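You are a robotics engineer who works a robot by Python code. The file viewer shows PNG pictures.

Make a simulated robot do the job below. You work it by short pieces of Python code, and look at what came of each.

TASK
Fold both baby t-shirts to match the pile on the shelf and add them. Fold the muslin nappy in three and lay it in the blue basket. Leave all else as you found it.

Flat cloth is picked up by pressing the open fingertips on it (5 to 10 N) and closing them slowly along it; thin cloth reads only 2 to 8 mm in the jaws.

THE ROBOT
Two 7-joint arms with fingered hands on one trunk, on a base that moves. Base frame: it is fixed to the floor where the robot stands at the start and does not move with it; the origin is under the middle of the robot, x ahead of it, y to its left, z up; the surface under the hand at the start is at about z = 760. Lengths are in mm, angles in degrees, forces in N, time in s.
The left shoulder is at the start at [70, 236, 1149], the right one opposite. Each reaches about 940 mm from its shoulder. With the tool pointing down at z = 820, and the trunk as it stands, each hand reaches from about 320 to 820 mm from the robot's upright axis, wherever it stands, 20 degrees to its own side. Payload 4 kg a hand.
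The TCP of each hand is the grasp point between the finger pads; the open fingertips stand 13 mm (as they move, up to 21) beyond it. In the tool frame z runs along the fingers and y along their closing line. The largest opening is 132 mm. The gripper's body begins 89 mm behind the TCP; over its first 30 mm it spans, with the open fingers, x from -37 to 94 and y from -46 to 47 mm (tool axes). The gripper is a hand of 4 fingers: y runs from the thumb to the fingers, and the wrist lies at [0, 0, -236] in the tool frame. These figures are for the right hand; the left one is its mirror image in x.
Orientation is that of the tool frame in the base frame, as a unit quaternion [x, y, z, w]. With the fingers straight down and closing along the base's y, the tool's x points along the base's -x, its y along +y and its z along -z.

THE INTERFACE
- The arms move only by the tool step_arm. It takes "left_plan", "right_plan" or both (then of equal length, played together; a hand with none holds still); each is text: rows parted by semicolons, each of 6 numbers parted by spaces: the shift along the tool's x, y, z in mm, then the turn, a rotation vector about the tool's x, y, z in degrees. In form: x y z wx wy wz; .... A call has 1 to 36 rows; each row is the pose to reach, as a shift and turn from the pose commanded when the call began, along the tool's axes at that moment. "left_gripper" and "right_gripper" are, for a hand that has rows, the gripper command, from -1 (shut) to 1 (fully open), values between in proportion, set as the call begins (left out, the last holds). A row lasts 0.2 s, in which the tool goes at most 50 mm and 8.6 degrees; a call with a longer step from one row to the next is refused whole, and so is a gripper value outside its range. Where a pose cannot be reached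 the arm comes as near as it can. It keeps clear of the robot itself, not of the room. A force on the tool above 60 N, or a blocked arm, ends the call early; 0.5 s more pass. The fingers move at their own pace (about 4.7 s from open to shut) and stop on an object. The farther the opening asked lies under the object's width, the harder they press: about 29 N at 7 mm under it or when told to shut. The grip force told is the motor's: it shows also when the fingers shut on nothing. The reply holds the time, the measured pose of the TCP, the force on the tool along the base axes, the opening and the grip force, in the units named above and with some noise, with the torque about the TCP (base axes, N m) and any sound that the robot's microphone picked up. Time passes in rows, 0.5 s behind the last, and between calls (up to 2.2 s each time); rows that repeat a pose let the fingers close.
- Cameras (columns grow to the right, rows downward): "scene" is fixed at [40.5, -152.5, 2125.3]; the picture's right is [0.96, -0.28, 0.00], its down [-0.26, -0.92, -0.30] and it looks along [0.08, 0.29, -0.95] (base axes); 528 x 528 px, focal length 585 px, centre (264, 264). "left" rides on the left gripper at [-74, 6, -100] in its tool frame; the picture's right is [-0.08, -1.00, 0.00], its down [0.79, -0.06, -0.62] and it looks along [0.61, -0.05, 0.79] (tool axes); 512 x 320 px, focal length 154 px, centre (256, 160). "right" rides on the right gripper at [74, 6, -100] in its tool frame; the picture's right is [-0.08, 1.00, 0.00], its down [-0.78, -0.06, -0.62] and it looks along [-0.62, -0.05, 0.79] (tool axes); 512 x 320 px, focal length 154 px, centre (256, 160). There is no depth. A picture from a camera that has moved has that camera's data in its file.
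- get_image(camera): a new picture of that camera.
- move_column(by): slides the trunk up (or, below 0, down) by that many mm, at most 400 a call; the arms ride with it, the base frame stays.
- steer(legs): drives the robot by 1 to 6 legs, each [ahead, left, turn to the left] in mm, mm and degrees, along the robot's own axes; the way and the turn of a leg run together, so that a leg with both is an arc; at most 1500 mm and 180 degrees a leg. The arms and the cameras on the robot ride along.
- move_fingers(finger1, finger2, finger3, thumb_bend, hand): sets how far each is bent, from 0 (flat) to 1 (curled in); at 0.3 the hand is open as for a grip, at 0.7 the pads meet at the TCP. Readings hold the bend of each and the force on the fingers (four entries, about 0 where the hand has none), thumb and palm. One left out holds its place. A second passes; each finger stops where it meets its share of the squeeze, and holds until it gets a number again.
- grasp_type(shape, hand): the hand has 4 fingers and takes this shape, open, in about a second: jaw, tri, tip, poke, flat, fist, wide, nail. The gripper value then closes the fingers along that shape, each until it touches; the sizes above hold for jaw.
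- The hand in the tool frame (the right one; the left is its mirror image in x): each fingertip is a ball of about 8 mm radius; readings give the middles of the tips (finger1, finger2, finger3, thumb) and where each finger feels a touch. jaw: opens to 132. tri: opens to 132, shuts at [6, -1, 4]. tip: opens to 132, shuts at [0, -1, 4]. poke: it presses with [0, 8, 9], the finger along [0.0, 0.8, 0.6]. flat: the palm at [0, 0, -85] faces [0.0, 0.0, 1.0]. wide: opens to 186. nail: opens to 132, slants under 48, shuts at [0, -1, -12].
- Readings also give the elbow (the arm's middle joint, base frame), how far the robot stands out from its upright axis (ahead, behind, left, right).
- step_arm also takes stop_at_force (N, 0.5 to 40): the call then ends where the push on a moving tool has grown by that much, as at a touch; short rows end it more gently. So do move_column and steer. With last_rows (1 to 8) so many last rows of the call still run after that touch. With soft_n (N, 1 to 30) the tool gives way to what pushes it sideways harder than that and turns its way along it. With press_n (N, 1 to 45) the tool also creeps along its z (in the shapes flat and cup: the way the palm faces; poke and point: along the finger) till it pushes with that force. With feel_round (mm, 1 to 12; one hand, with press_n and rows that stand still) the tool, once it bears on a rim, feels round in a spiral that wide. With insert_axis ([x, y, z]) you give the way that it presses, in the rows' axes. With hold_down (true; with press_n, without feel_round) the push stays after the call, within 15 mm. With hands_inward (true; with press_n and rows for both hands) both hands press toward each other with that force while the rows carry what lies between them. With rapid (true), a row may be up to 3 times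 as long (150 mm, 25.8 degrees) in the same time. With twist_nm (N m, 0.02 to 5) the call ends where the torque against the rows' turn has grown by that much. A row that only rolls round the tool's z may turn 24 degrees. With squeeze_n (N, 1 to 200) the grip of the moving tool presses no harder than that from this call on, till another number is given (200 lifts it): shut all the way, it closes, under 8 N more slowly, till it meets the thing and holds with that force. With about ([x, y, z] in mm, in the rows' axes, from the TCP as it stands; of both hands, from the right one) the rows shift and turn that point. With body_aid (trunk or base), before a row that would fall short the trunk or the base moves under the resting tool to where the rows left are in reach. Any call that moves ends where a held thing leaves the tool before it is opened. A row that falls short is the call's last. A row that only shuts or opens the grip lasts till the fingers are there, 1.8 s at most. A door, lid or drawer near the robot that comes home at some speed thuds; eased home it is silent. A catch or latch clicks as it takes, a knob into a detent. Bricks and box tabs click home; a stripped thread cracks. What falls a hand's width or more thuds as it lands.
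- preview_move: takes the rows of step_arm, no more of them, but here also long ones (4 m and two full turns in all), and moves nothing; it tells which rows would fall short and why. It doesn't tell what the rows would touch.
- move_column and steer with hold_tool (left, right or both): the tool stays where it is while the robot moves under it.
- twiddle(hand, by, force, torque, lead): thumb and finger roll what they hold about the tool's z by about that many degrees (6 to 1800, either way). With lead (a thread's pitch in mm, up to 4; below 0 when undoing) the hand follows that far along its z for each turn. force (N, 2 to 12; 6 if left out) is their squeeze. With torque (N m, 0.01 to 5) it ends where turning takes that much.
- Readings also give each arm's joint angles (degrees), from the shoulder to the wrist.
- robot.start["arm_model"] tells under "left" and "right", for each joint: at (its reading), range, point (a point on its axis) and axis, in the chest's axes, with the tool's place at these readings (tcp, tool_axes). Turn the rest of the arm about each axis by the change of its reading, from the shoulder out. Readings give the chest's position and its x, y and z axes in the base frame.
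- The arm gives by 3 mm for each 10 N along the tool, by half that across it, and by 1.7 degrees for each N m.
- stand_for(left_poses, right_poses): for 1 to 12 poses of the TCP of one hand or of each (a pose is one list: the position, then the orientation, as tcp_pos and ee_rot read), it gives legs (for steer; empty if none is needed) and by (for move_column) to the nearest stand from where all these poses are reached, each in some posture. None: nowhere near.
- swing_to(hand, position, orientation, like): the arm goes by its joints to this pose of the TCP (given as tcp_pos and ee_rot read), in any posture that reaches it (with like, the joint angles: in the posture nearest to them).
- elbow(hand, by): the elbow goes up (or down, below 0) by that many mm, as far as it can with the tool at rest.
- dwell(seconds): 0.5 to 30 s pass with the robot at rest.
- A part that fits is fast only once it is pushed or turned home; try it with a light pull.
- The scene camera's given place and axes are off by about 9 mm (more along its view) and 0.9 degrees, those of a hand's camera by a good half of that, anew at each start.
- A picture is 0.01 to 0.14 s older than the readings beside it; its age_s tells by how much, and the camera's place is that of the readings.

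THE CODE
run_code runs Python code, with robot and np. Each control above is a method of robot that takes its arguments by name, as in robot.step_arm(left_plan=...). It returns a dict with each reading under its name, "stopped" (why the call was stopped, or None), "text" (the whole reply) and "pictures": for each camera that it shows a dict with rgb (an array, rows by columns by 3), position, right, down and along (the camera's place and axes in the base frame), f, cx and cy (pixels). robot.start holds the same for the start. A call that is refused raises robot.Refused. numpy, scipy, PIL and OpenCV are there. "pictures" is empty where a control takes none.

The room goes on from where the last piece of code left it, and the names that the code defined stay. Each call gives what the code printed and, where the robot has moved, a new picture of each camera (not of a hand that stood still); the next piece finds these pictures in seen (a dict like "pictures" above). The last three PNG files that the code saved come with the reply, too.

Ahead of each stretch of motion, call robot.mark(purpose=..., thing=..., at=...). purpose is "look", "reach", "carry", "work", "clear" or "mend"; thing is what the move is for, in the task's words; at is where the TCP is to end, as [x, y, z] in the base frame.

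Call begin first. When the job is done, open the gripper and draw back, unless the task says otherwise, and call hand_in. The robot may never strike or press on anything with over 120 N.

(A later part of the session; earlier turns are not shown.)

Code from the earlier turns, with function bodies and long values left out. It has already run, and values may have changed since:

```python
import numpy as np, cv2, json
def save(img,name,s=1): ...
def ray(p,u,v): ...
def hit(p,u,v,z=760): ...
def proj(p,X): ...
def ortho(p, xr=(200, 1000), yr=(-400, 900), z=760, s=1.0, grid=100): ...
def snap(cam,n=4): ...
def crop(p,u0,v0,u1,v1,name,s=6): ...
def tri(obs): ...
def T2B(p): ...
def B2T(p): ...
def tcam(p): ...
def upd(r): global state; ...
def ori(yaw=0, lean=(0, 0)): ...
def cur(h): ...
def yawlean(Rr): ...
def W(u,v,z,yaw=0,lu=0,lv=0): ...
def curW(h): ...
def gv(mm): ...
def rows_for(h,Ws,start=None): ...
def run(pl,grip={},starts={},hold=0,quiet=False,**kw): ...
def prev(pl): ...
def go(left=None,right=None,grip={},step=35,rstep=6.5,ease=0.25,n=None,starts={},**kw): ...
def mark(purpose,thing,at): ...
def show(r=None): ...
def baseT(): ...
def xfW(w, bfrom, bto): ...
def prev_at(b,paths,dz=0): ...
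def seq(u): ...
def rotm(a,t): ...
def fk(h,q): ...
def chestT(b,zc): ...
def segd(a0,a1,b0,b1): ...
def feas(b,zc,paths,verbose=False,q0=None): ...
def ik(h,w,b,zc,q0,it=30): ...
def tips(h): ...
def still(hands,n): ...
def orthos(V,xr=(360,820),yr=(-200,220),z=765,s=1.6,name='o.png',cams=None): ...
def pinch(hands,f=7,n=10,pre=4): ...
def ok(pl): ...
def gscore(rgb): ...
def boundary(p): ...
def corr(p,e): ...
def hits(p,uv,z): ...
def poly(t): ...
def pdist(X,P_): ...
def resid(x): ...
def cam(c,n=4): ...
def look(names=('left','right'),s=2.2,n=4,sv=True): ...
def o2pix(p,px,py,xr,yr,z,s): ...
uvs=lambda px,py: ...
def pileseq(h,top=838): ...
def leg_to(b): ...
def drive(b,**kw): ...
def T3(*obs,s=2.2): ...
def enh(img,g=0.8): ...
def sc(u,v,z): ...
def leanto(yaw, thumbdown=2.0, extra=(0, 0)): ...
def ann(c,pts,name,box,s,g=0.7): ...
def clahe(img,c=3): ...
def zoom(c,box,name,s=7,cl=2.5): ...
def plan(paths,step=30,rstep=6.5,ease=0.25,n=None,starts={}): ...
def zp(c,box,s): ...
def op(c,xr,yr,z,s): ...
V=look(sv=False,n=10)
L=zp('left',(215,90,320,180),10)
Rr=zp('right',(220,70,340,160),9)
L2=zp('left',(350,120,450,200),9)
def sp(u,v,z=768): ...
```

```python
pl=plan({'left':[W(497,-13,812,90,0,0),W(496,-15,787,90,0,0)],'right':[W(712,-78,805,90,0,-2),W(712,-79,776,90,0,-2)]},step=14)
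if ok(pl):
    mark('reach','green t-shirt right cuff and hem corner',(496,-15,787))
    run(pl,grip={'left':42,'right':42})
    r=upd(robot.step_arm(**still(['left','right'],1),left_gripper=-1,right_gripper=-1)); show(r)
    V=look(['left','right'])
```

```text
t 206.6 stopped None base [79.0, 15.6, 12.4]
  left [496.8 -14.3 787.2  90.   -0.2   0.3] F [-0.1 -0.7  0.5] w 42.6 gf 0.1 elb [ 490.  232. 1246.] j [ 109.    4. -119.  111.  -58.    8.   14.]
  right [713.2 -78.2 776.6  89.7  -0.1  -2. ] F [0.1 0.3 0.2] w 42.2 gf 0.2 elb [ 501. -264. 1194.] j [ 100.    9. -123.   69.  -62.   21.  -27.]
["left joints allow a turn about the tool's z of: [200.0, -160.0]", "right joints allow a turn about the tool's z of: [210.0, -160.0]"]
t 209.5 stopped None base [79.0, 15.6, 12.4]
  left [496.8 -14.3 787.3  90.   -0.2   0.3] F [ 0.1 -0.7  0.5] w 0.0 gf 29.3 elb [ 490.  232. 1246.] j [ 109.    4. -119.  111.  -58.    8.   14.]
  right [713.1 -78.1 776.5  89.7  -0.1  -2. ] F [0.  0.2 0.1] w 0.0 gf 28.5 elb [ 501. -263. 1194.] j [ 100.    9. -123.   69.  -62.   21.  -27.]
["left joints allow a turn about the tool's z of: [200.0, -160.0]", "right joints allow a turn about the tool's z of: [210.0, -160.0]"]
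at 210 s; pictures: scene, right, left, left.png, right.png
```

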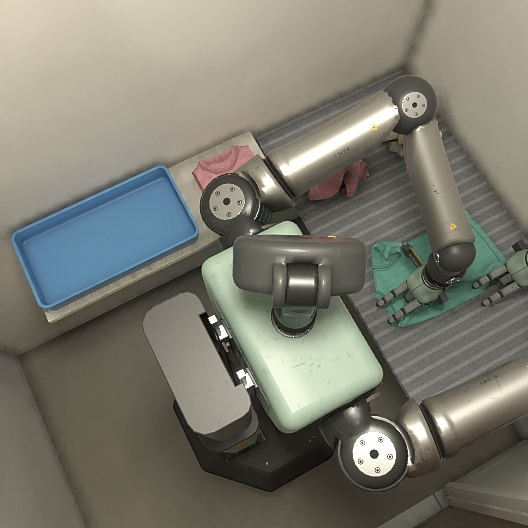

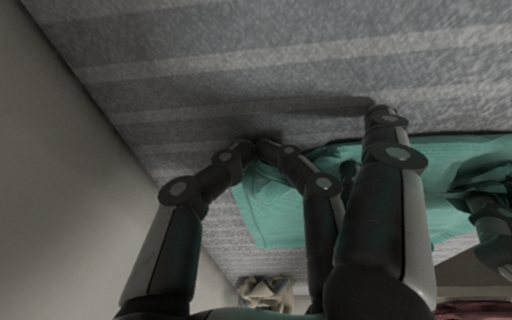

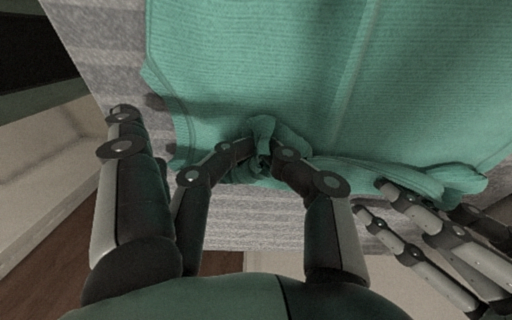

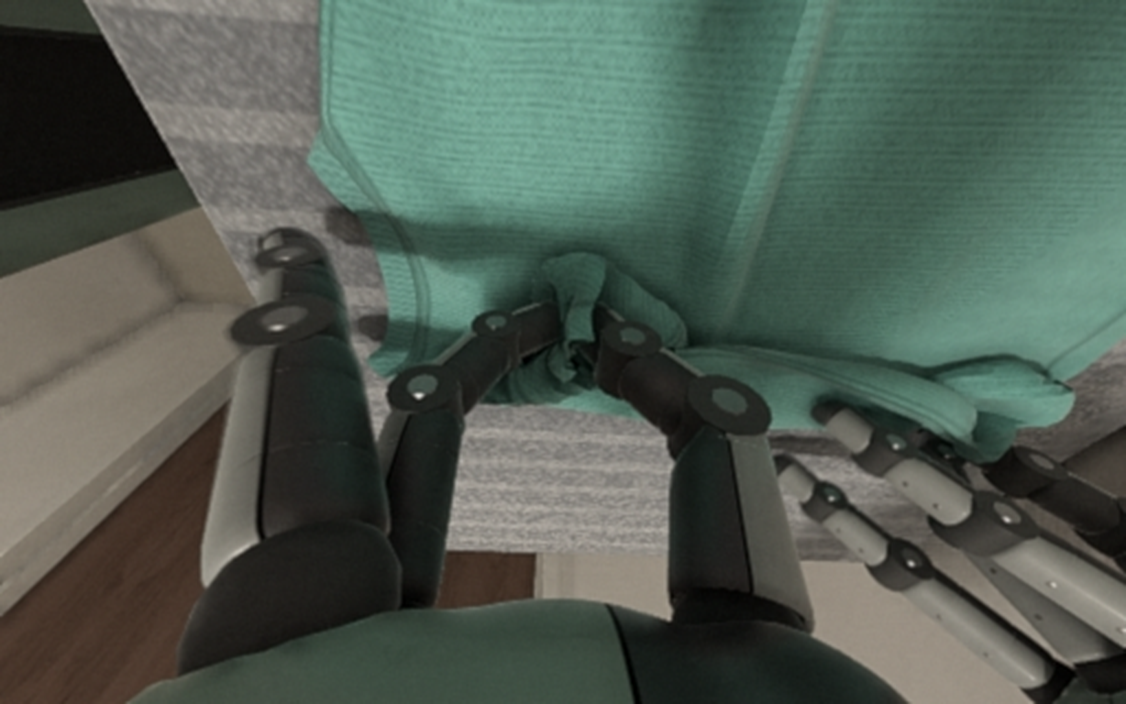

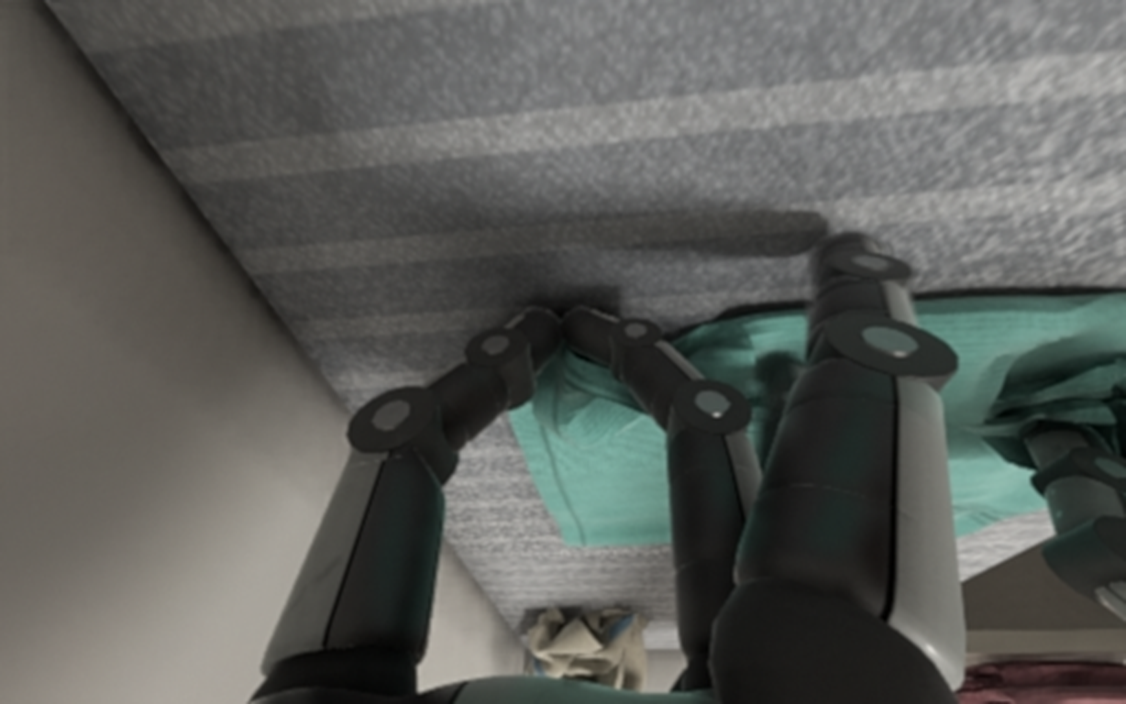

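```python
V=look(sv=False,n=10)
zoom('right',(215,120,320,210),'r.png',10)
zoom('left',(400,140,512,230),'l2.png',9)
```

```text
at 210 s; pictures: r.png, l2.png
```

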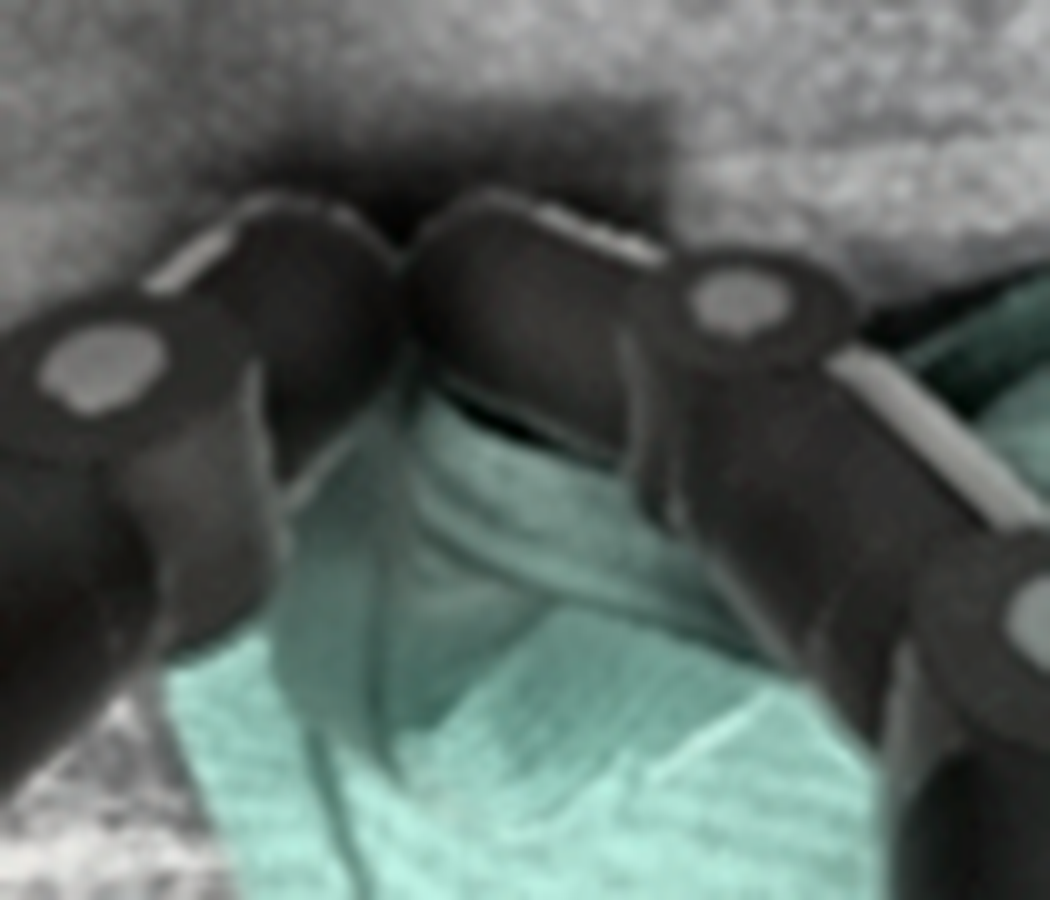

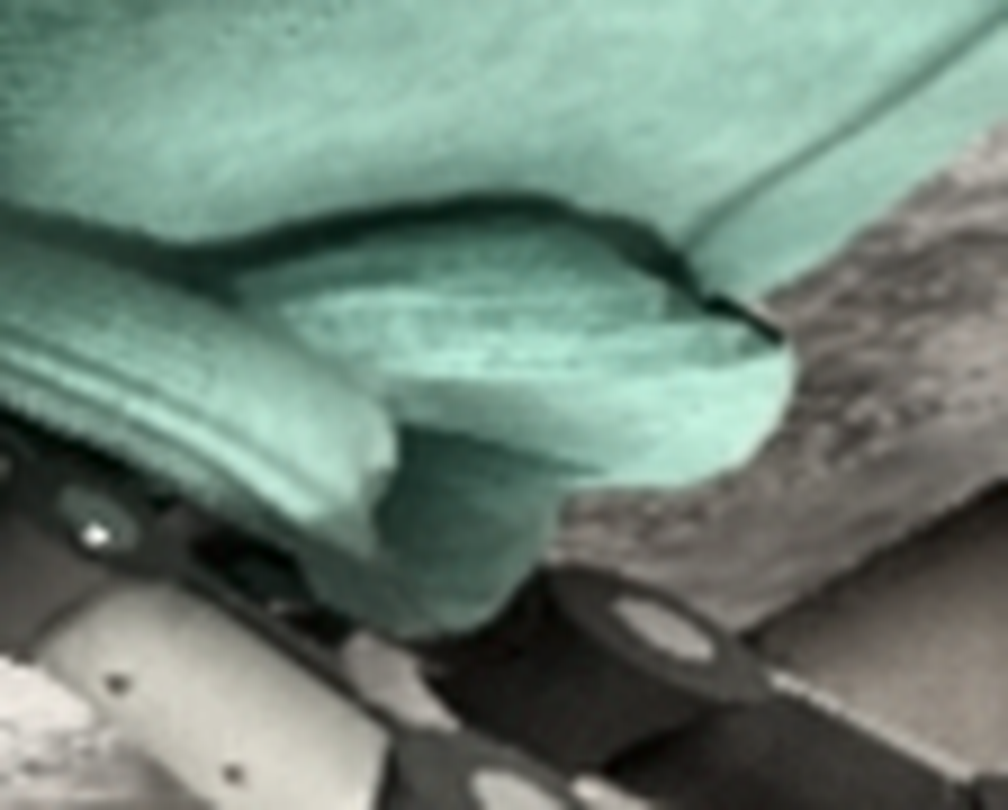

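```python
pl=plan({'left':[W(497,-30,835,90,0,0),W(500,-85,865,90,0,0)],'right':[W(715,-82,798,90,0,-2),W(720,-88,815,90,0,-2)]},step=18)
if ok(pl):
    mark('work','green t-shirt right side fold',(500,-85,865))
    run(pl)
    V=look(['left','right'])
    save(clahe(ortho(V['scene'],(380,780),(-180,200),768,2.0,50),2.0),'o.png')
```

```text
t 212.6 stopped None base [79.0, 15.6, 12.4]
  left [500.2 -85.8 864.1  90.3   0.1  -0.2] F [ 0.2 -0.2  0. ] w 0.0 gf 29.5 elb [ 471.  181. 1287.] j [ 115.   -4. -111.  102.  -63.   20.   17.]
  right [719.9 -87.9 814.9  90.1   0.   -2. ] F [0.  0.2 0.2] w 0.0 gf 28.6 elb [ 496. -269. 1217.] j [ 104.   10. -122.   69.  -64.   24.  -29.]
["left joints allow a turn about the tool's z of: [180.0, -160.0]", "right joints allow a turn about the tool's z of: [210.0, -160.0]"]
at 213 s; pictures: scene, right, left, left.png, right.png, o.png
```

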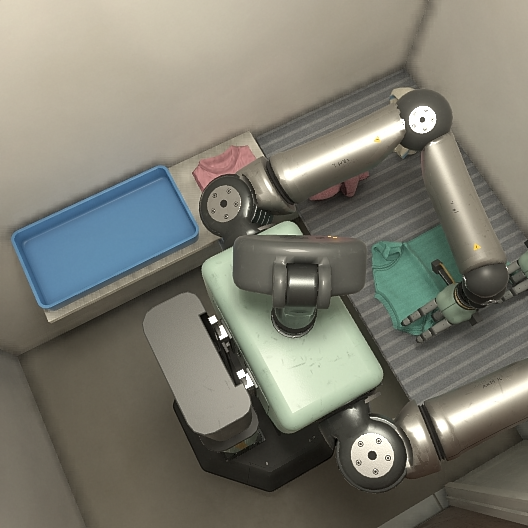

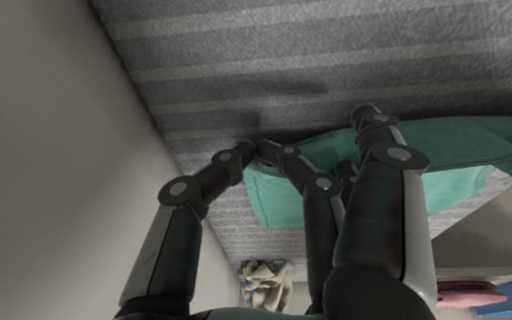

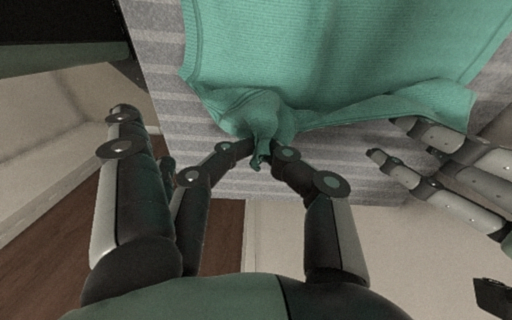

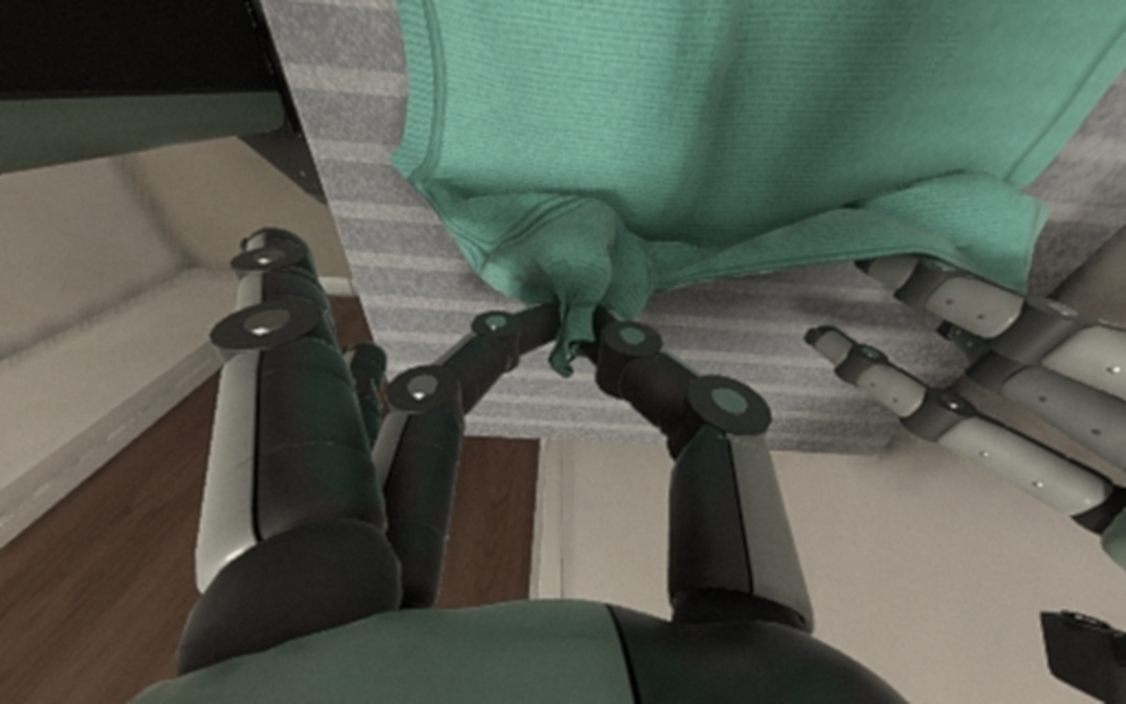

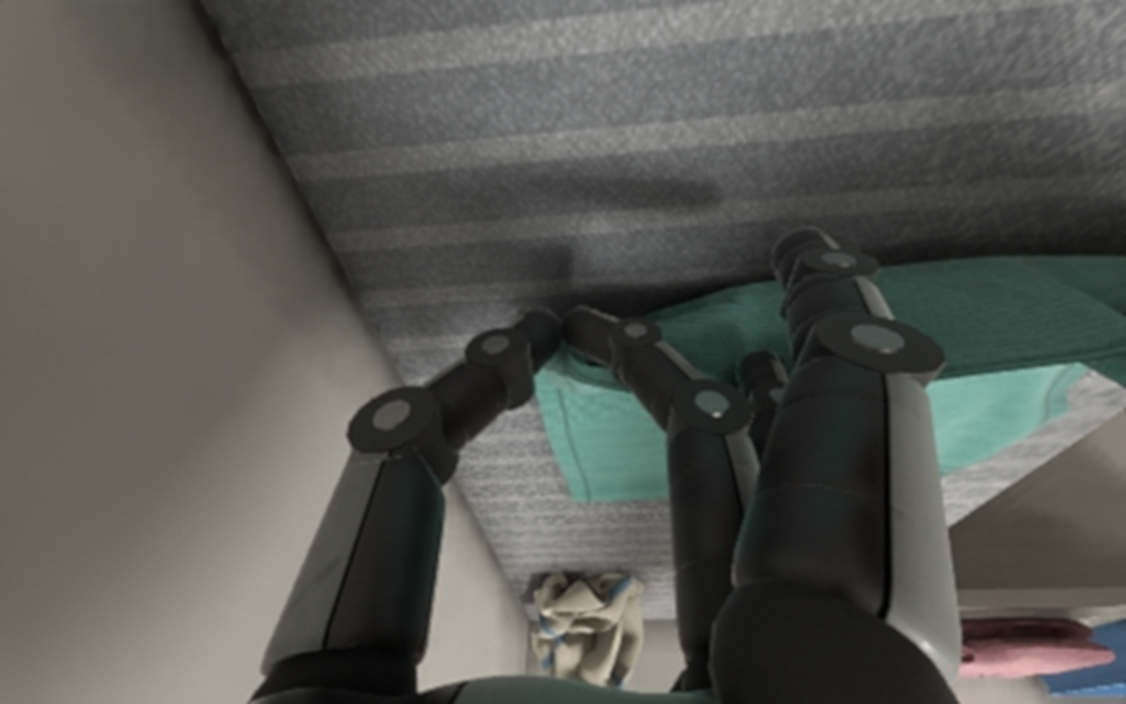

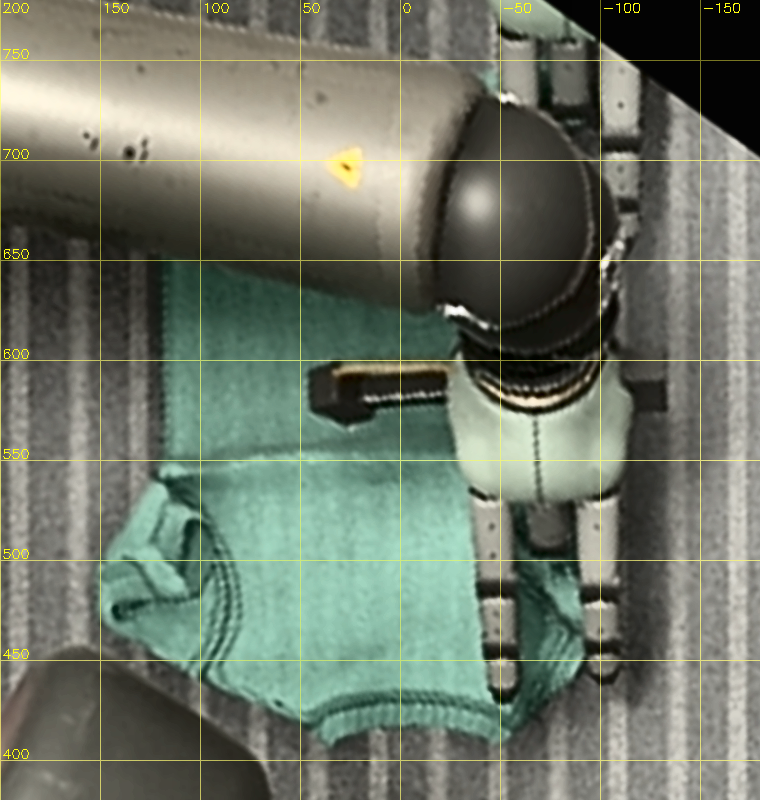

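```python
pl=plan({'left':[W(503,-152,858,90,0,4)],'right':[W(726,-122,806,90,0,-2)]},step=20)
if ok(pl):
    run(pl)
    V=look(['left','right'])
    orthos(V,(380,780),(-200,100),765,2.0,'o.png')
```

```text
t 214.6 stopped None base [79.0, 15.6, 12.4]
  left [ 502.6 -151.5  858.    90.    -0.2    3.9] F [0.3 0.  0.1] w 0.0 gf 29.2 elb [ 468.  141. 1269.] j [ 113.  -11. -109.   94.  -61.   19.   16.]
  right [ 725.8 -122.5  805.8   90.3    0.    -2. ] F [-0.2  0.2  0.2] w 0.0 gf 28.7 elb [ 493. -289. 1216.] j [ 104.   13. -125.   70.  -62.   25.  -31.]
["left joints allow a turn about the tool's z of: [120.0, -160.0]", "right joints allow a turn about the tool's z of: [210.0, -150.0]"]
at 215 s; pictures: scene, right, left, left.png, right.png, o.png
```

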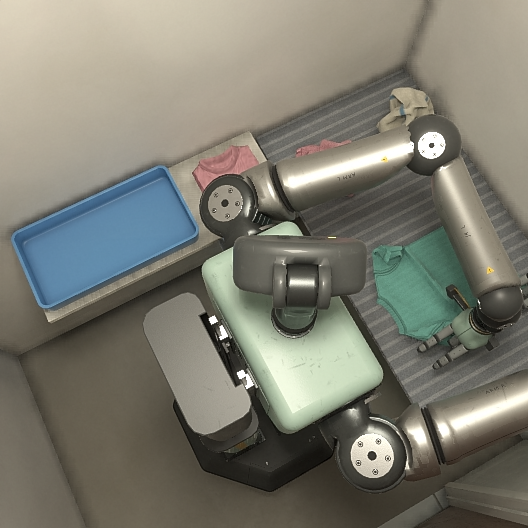

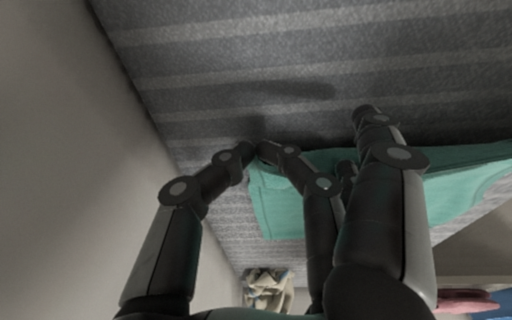

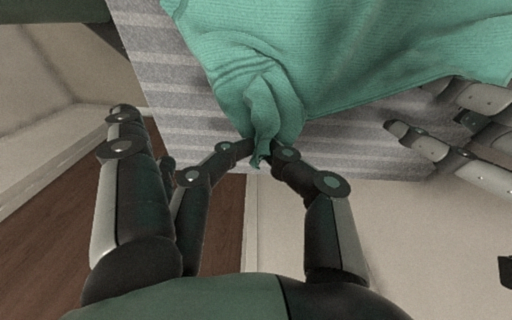

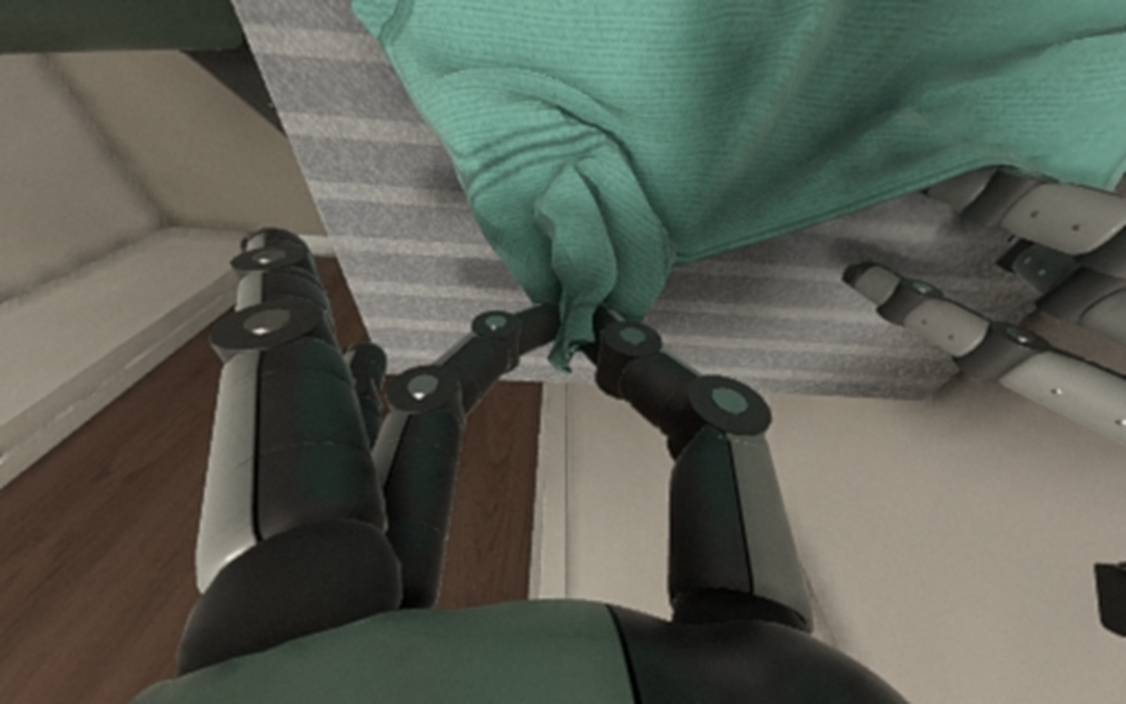

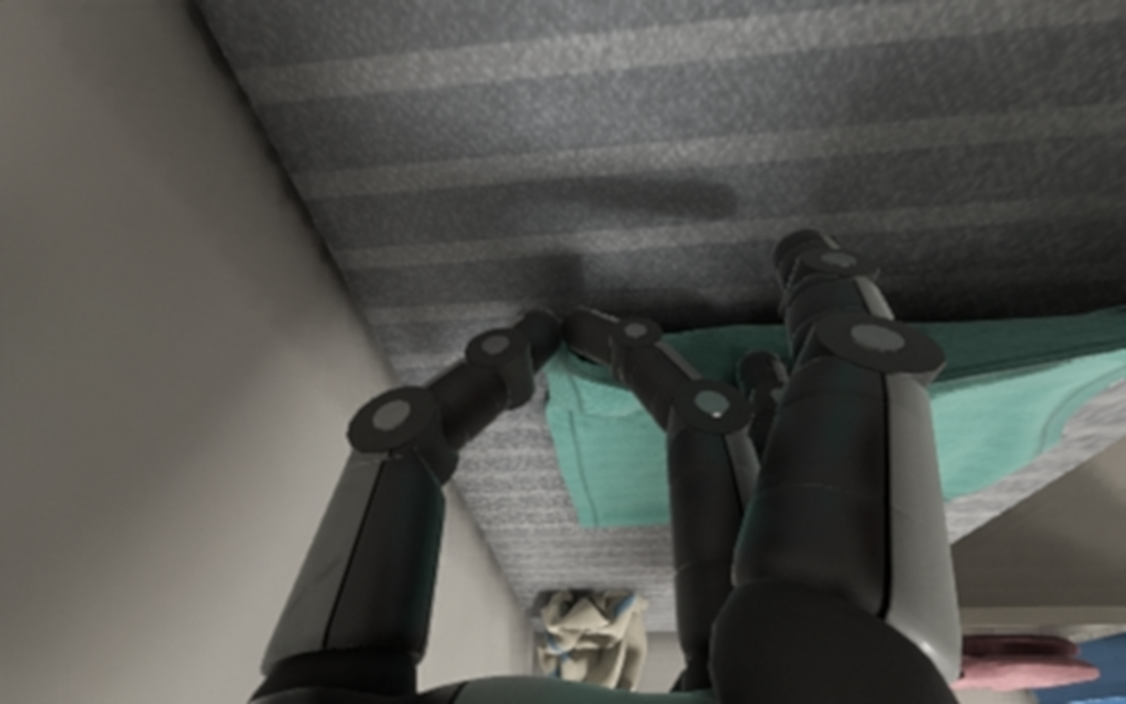

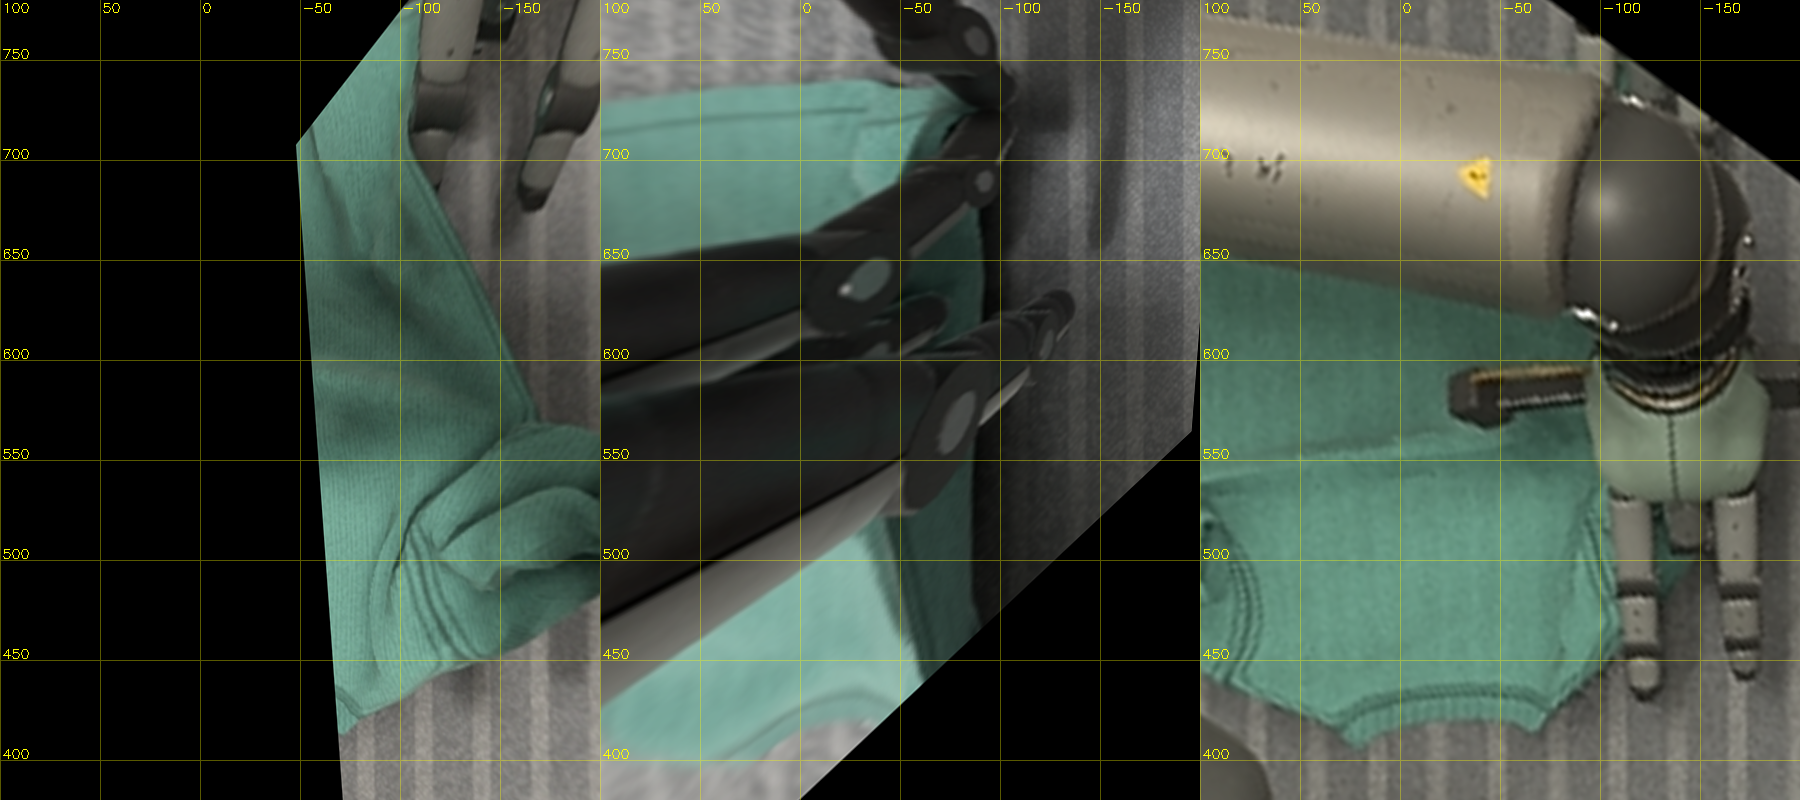

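```python
save(np.hstack([clahe(ortho(V['scene'],(380,780),(-200,200),765,2.0,50),2.0),ortho(V['right'],(380,780),(-200,200),765,2.0,50)]),'o.png')
```

```text
at 215 s; pictures: o.png
```

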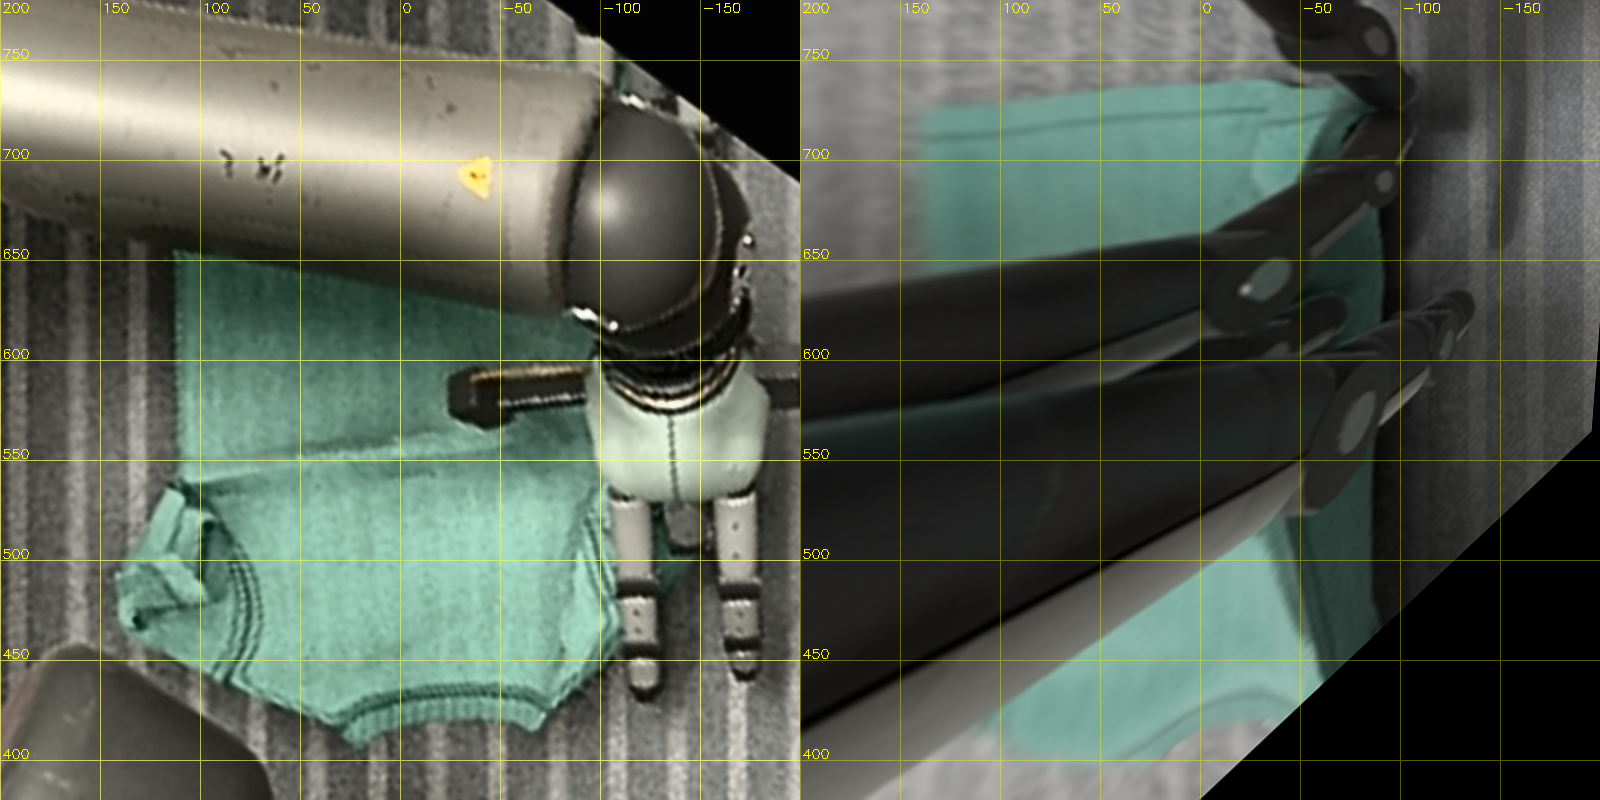

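```python
pl=plan({'left':[W(502,-96,866,90,0,12),W(500,-38,848,90,0,24),W(499,0,800,90,0,32)],
         'right':[W(728,-88,818,90,0,4),W(728,-58,810,90,0,12),W(728,-38,789,90,0,18)]},step=20)
if ok(pl):
    mark('work','green t-shirt right side fold',(499,0,800))
    run(pl)
    V=look(['left','right'])
    orthos(V,(380,780),(-150,150),768,2.0,'o.png')
```

```text
t 218.3 stopped None base [79.0, 15.6, 12.4]
  left [499.7  -0.3 800.1  89.8   0.4  31.9] F [-0.9 -0.5 -0.1] w 0.0 gf 28.9 elb [ 450.  418. 1183.] j [  99.   36. -118.  123.  -35.   -1.   -9.]
  right [728.5 -36.8 789.1  90.   -0.4  17.9] F [0.1 0.4 0.1] w 0.0 gf 29.0 elb [ 469.  -83. 1148.] j [  94.  -23. -144.   32.  -77.   38.  -36.]
["left joints allow a turn about the tool's z of: [170.0, -180.0]", "right joints allow a turn about the tool's z of: [0.0, 0.0]"]
at 218 s; pictures: scene, right, left, left.png, right.png, o.png
```

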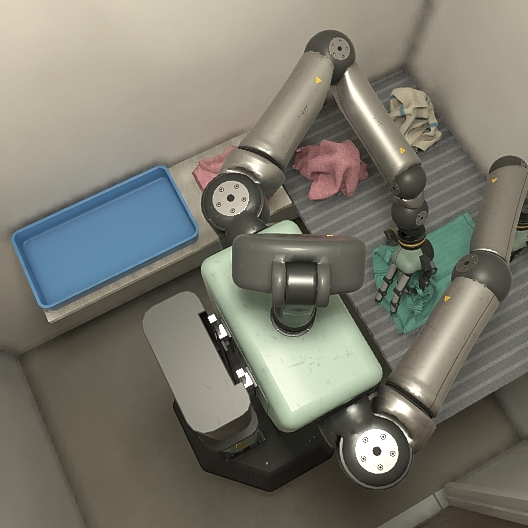

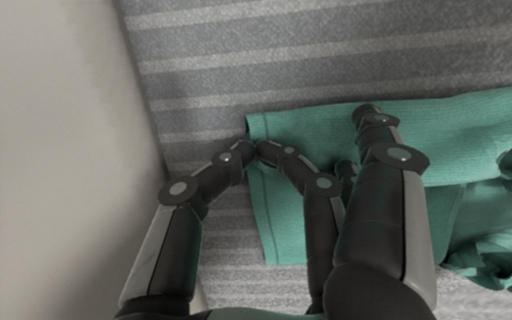

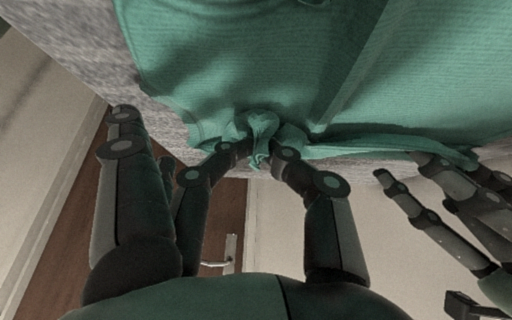

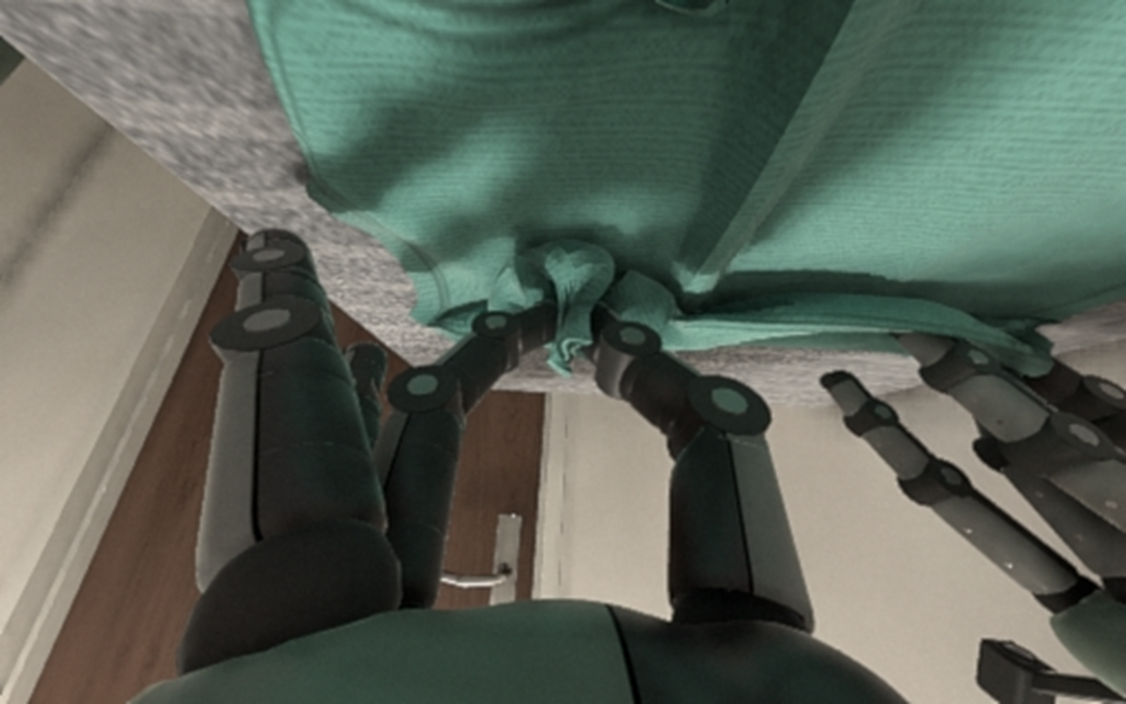

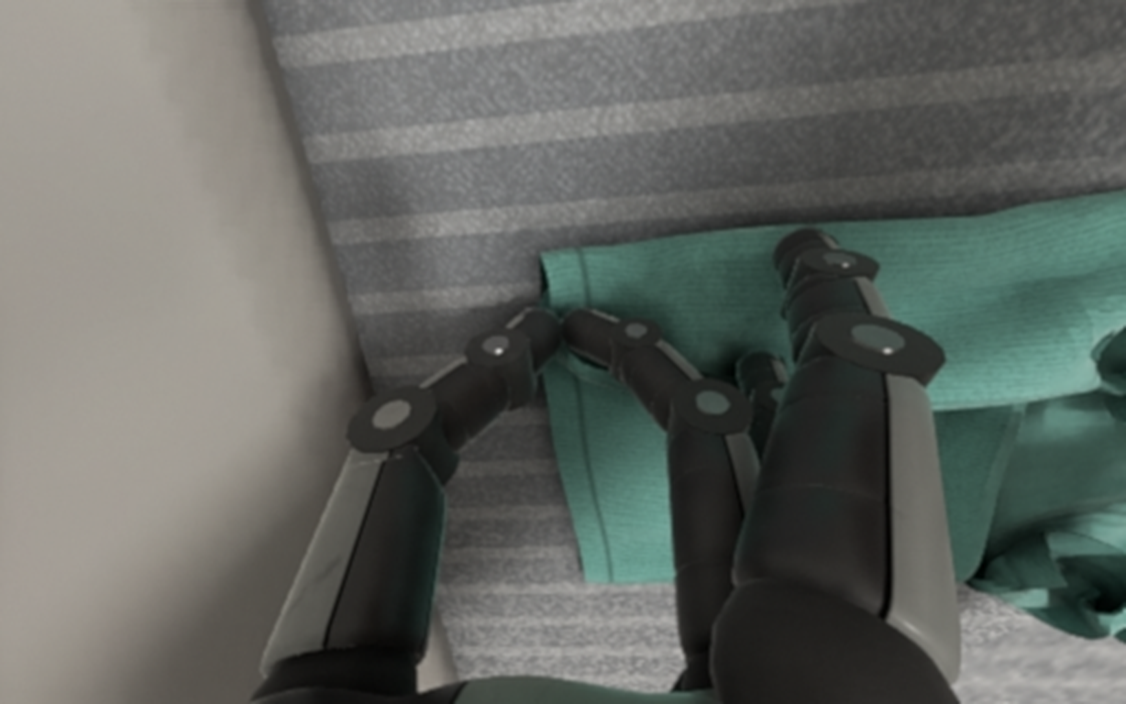

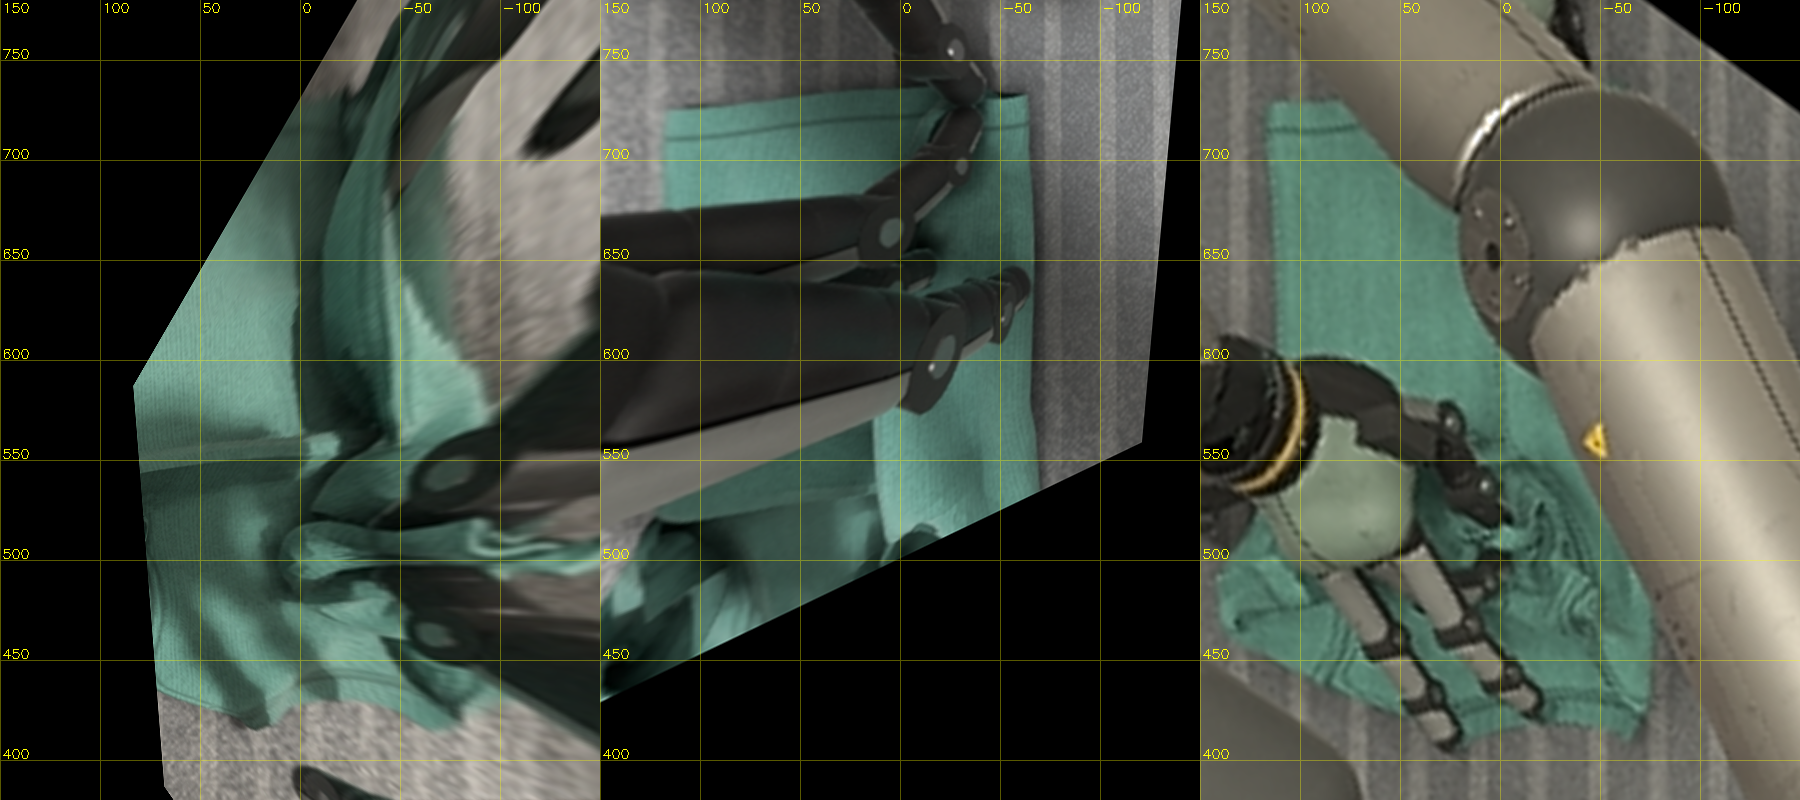

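```python
V=look(sv=False,n=10)
zoom('left',(290,100,500,200),'l.png',7)
zoom('right',(225,90,345,210),'r.png',8)
save(np.hstack([clahe(ortho(V[c],(380,780),(-200,200),761,2.0,50),3.0) for c in ('right','scene')]),'o.png')
print(tips('right').round(0))
```

```text
[[651. -59. 792.]
 [719. -39. 784.]
 [652. -16. 778.]
 [734. -38. 784.]]
at 218 s; pictures: l.png, r.png, o.png
```

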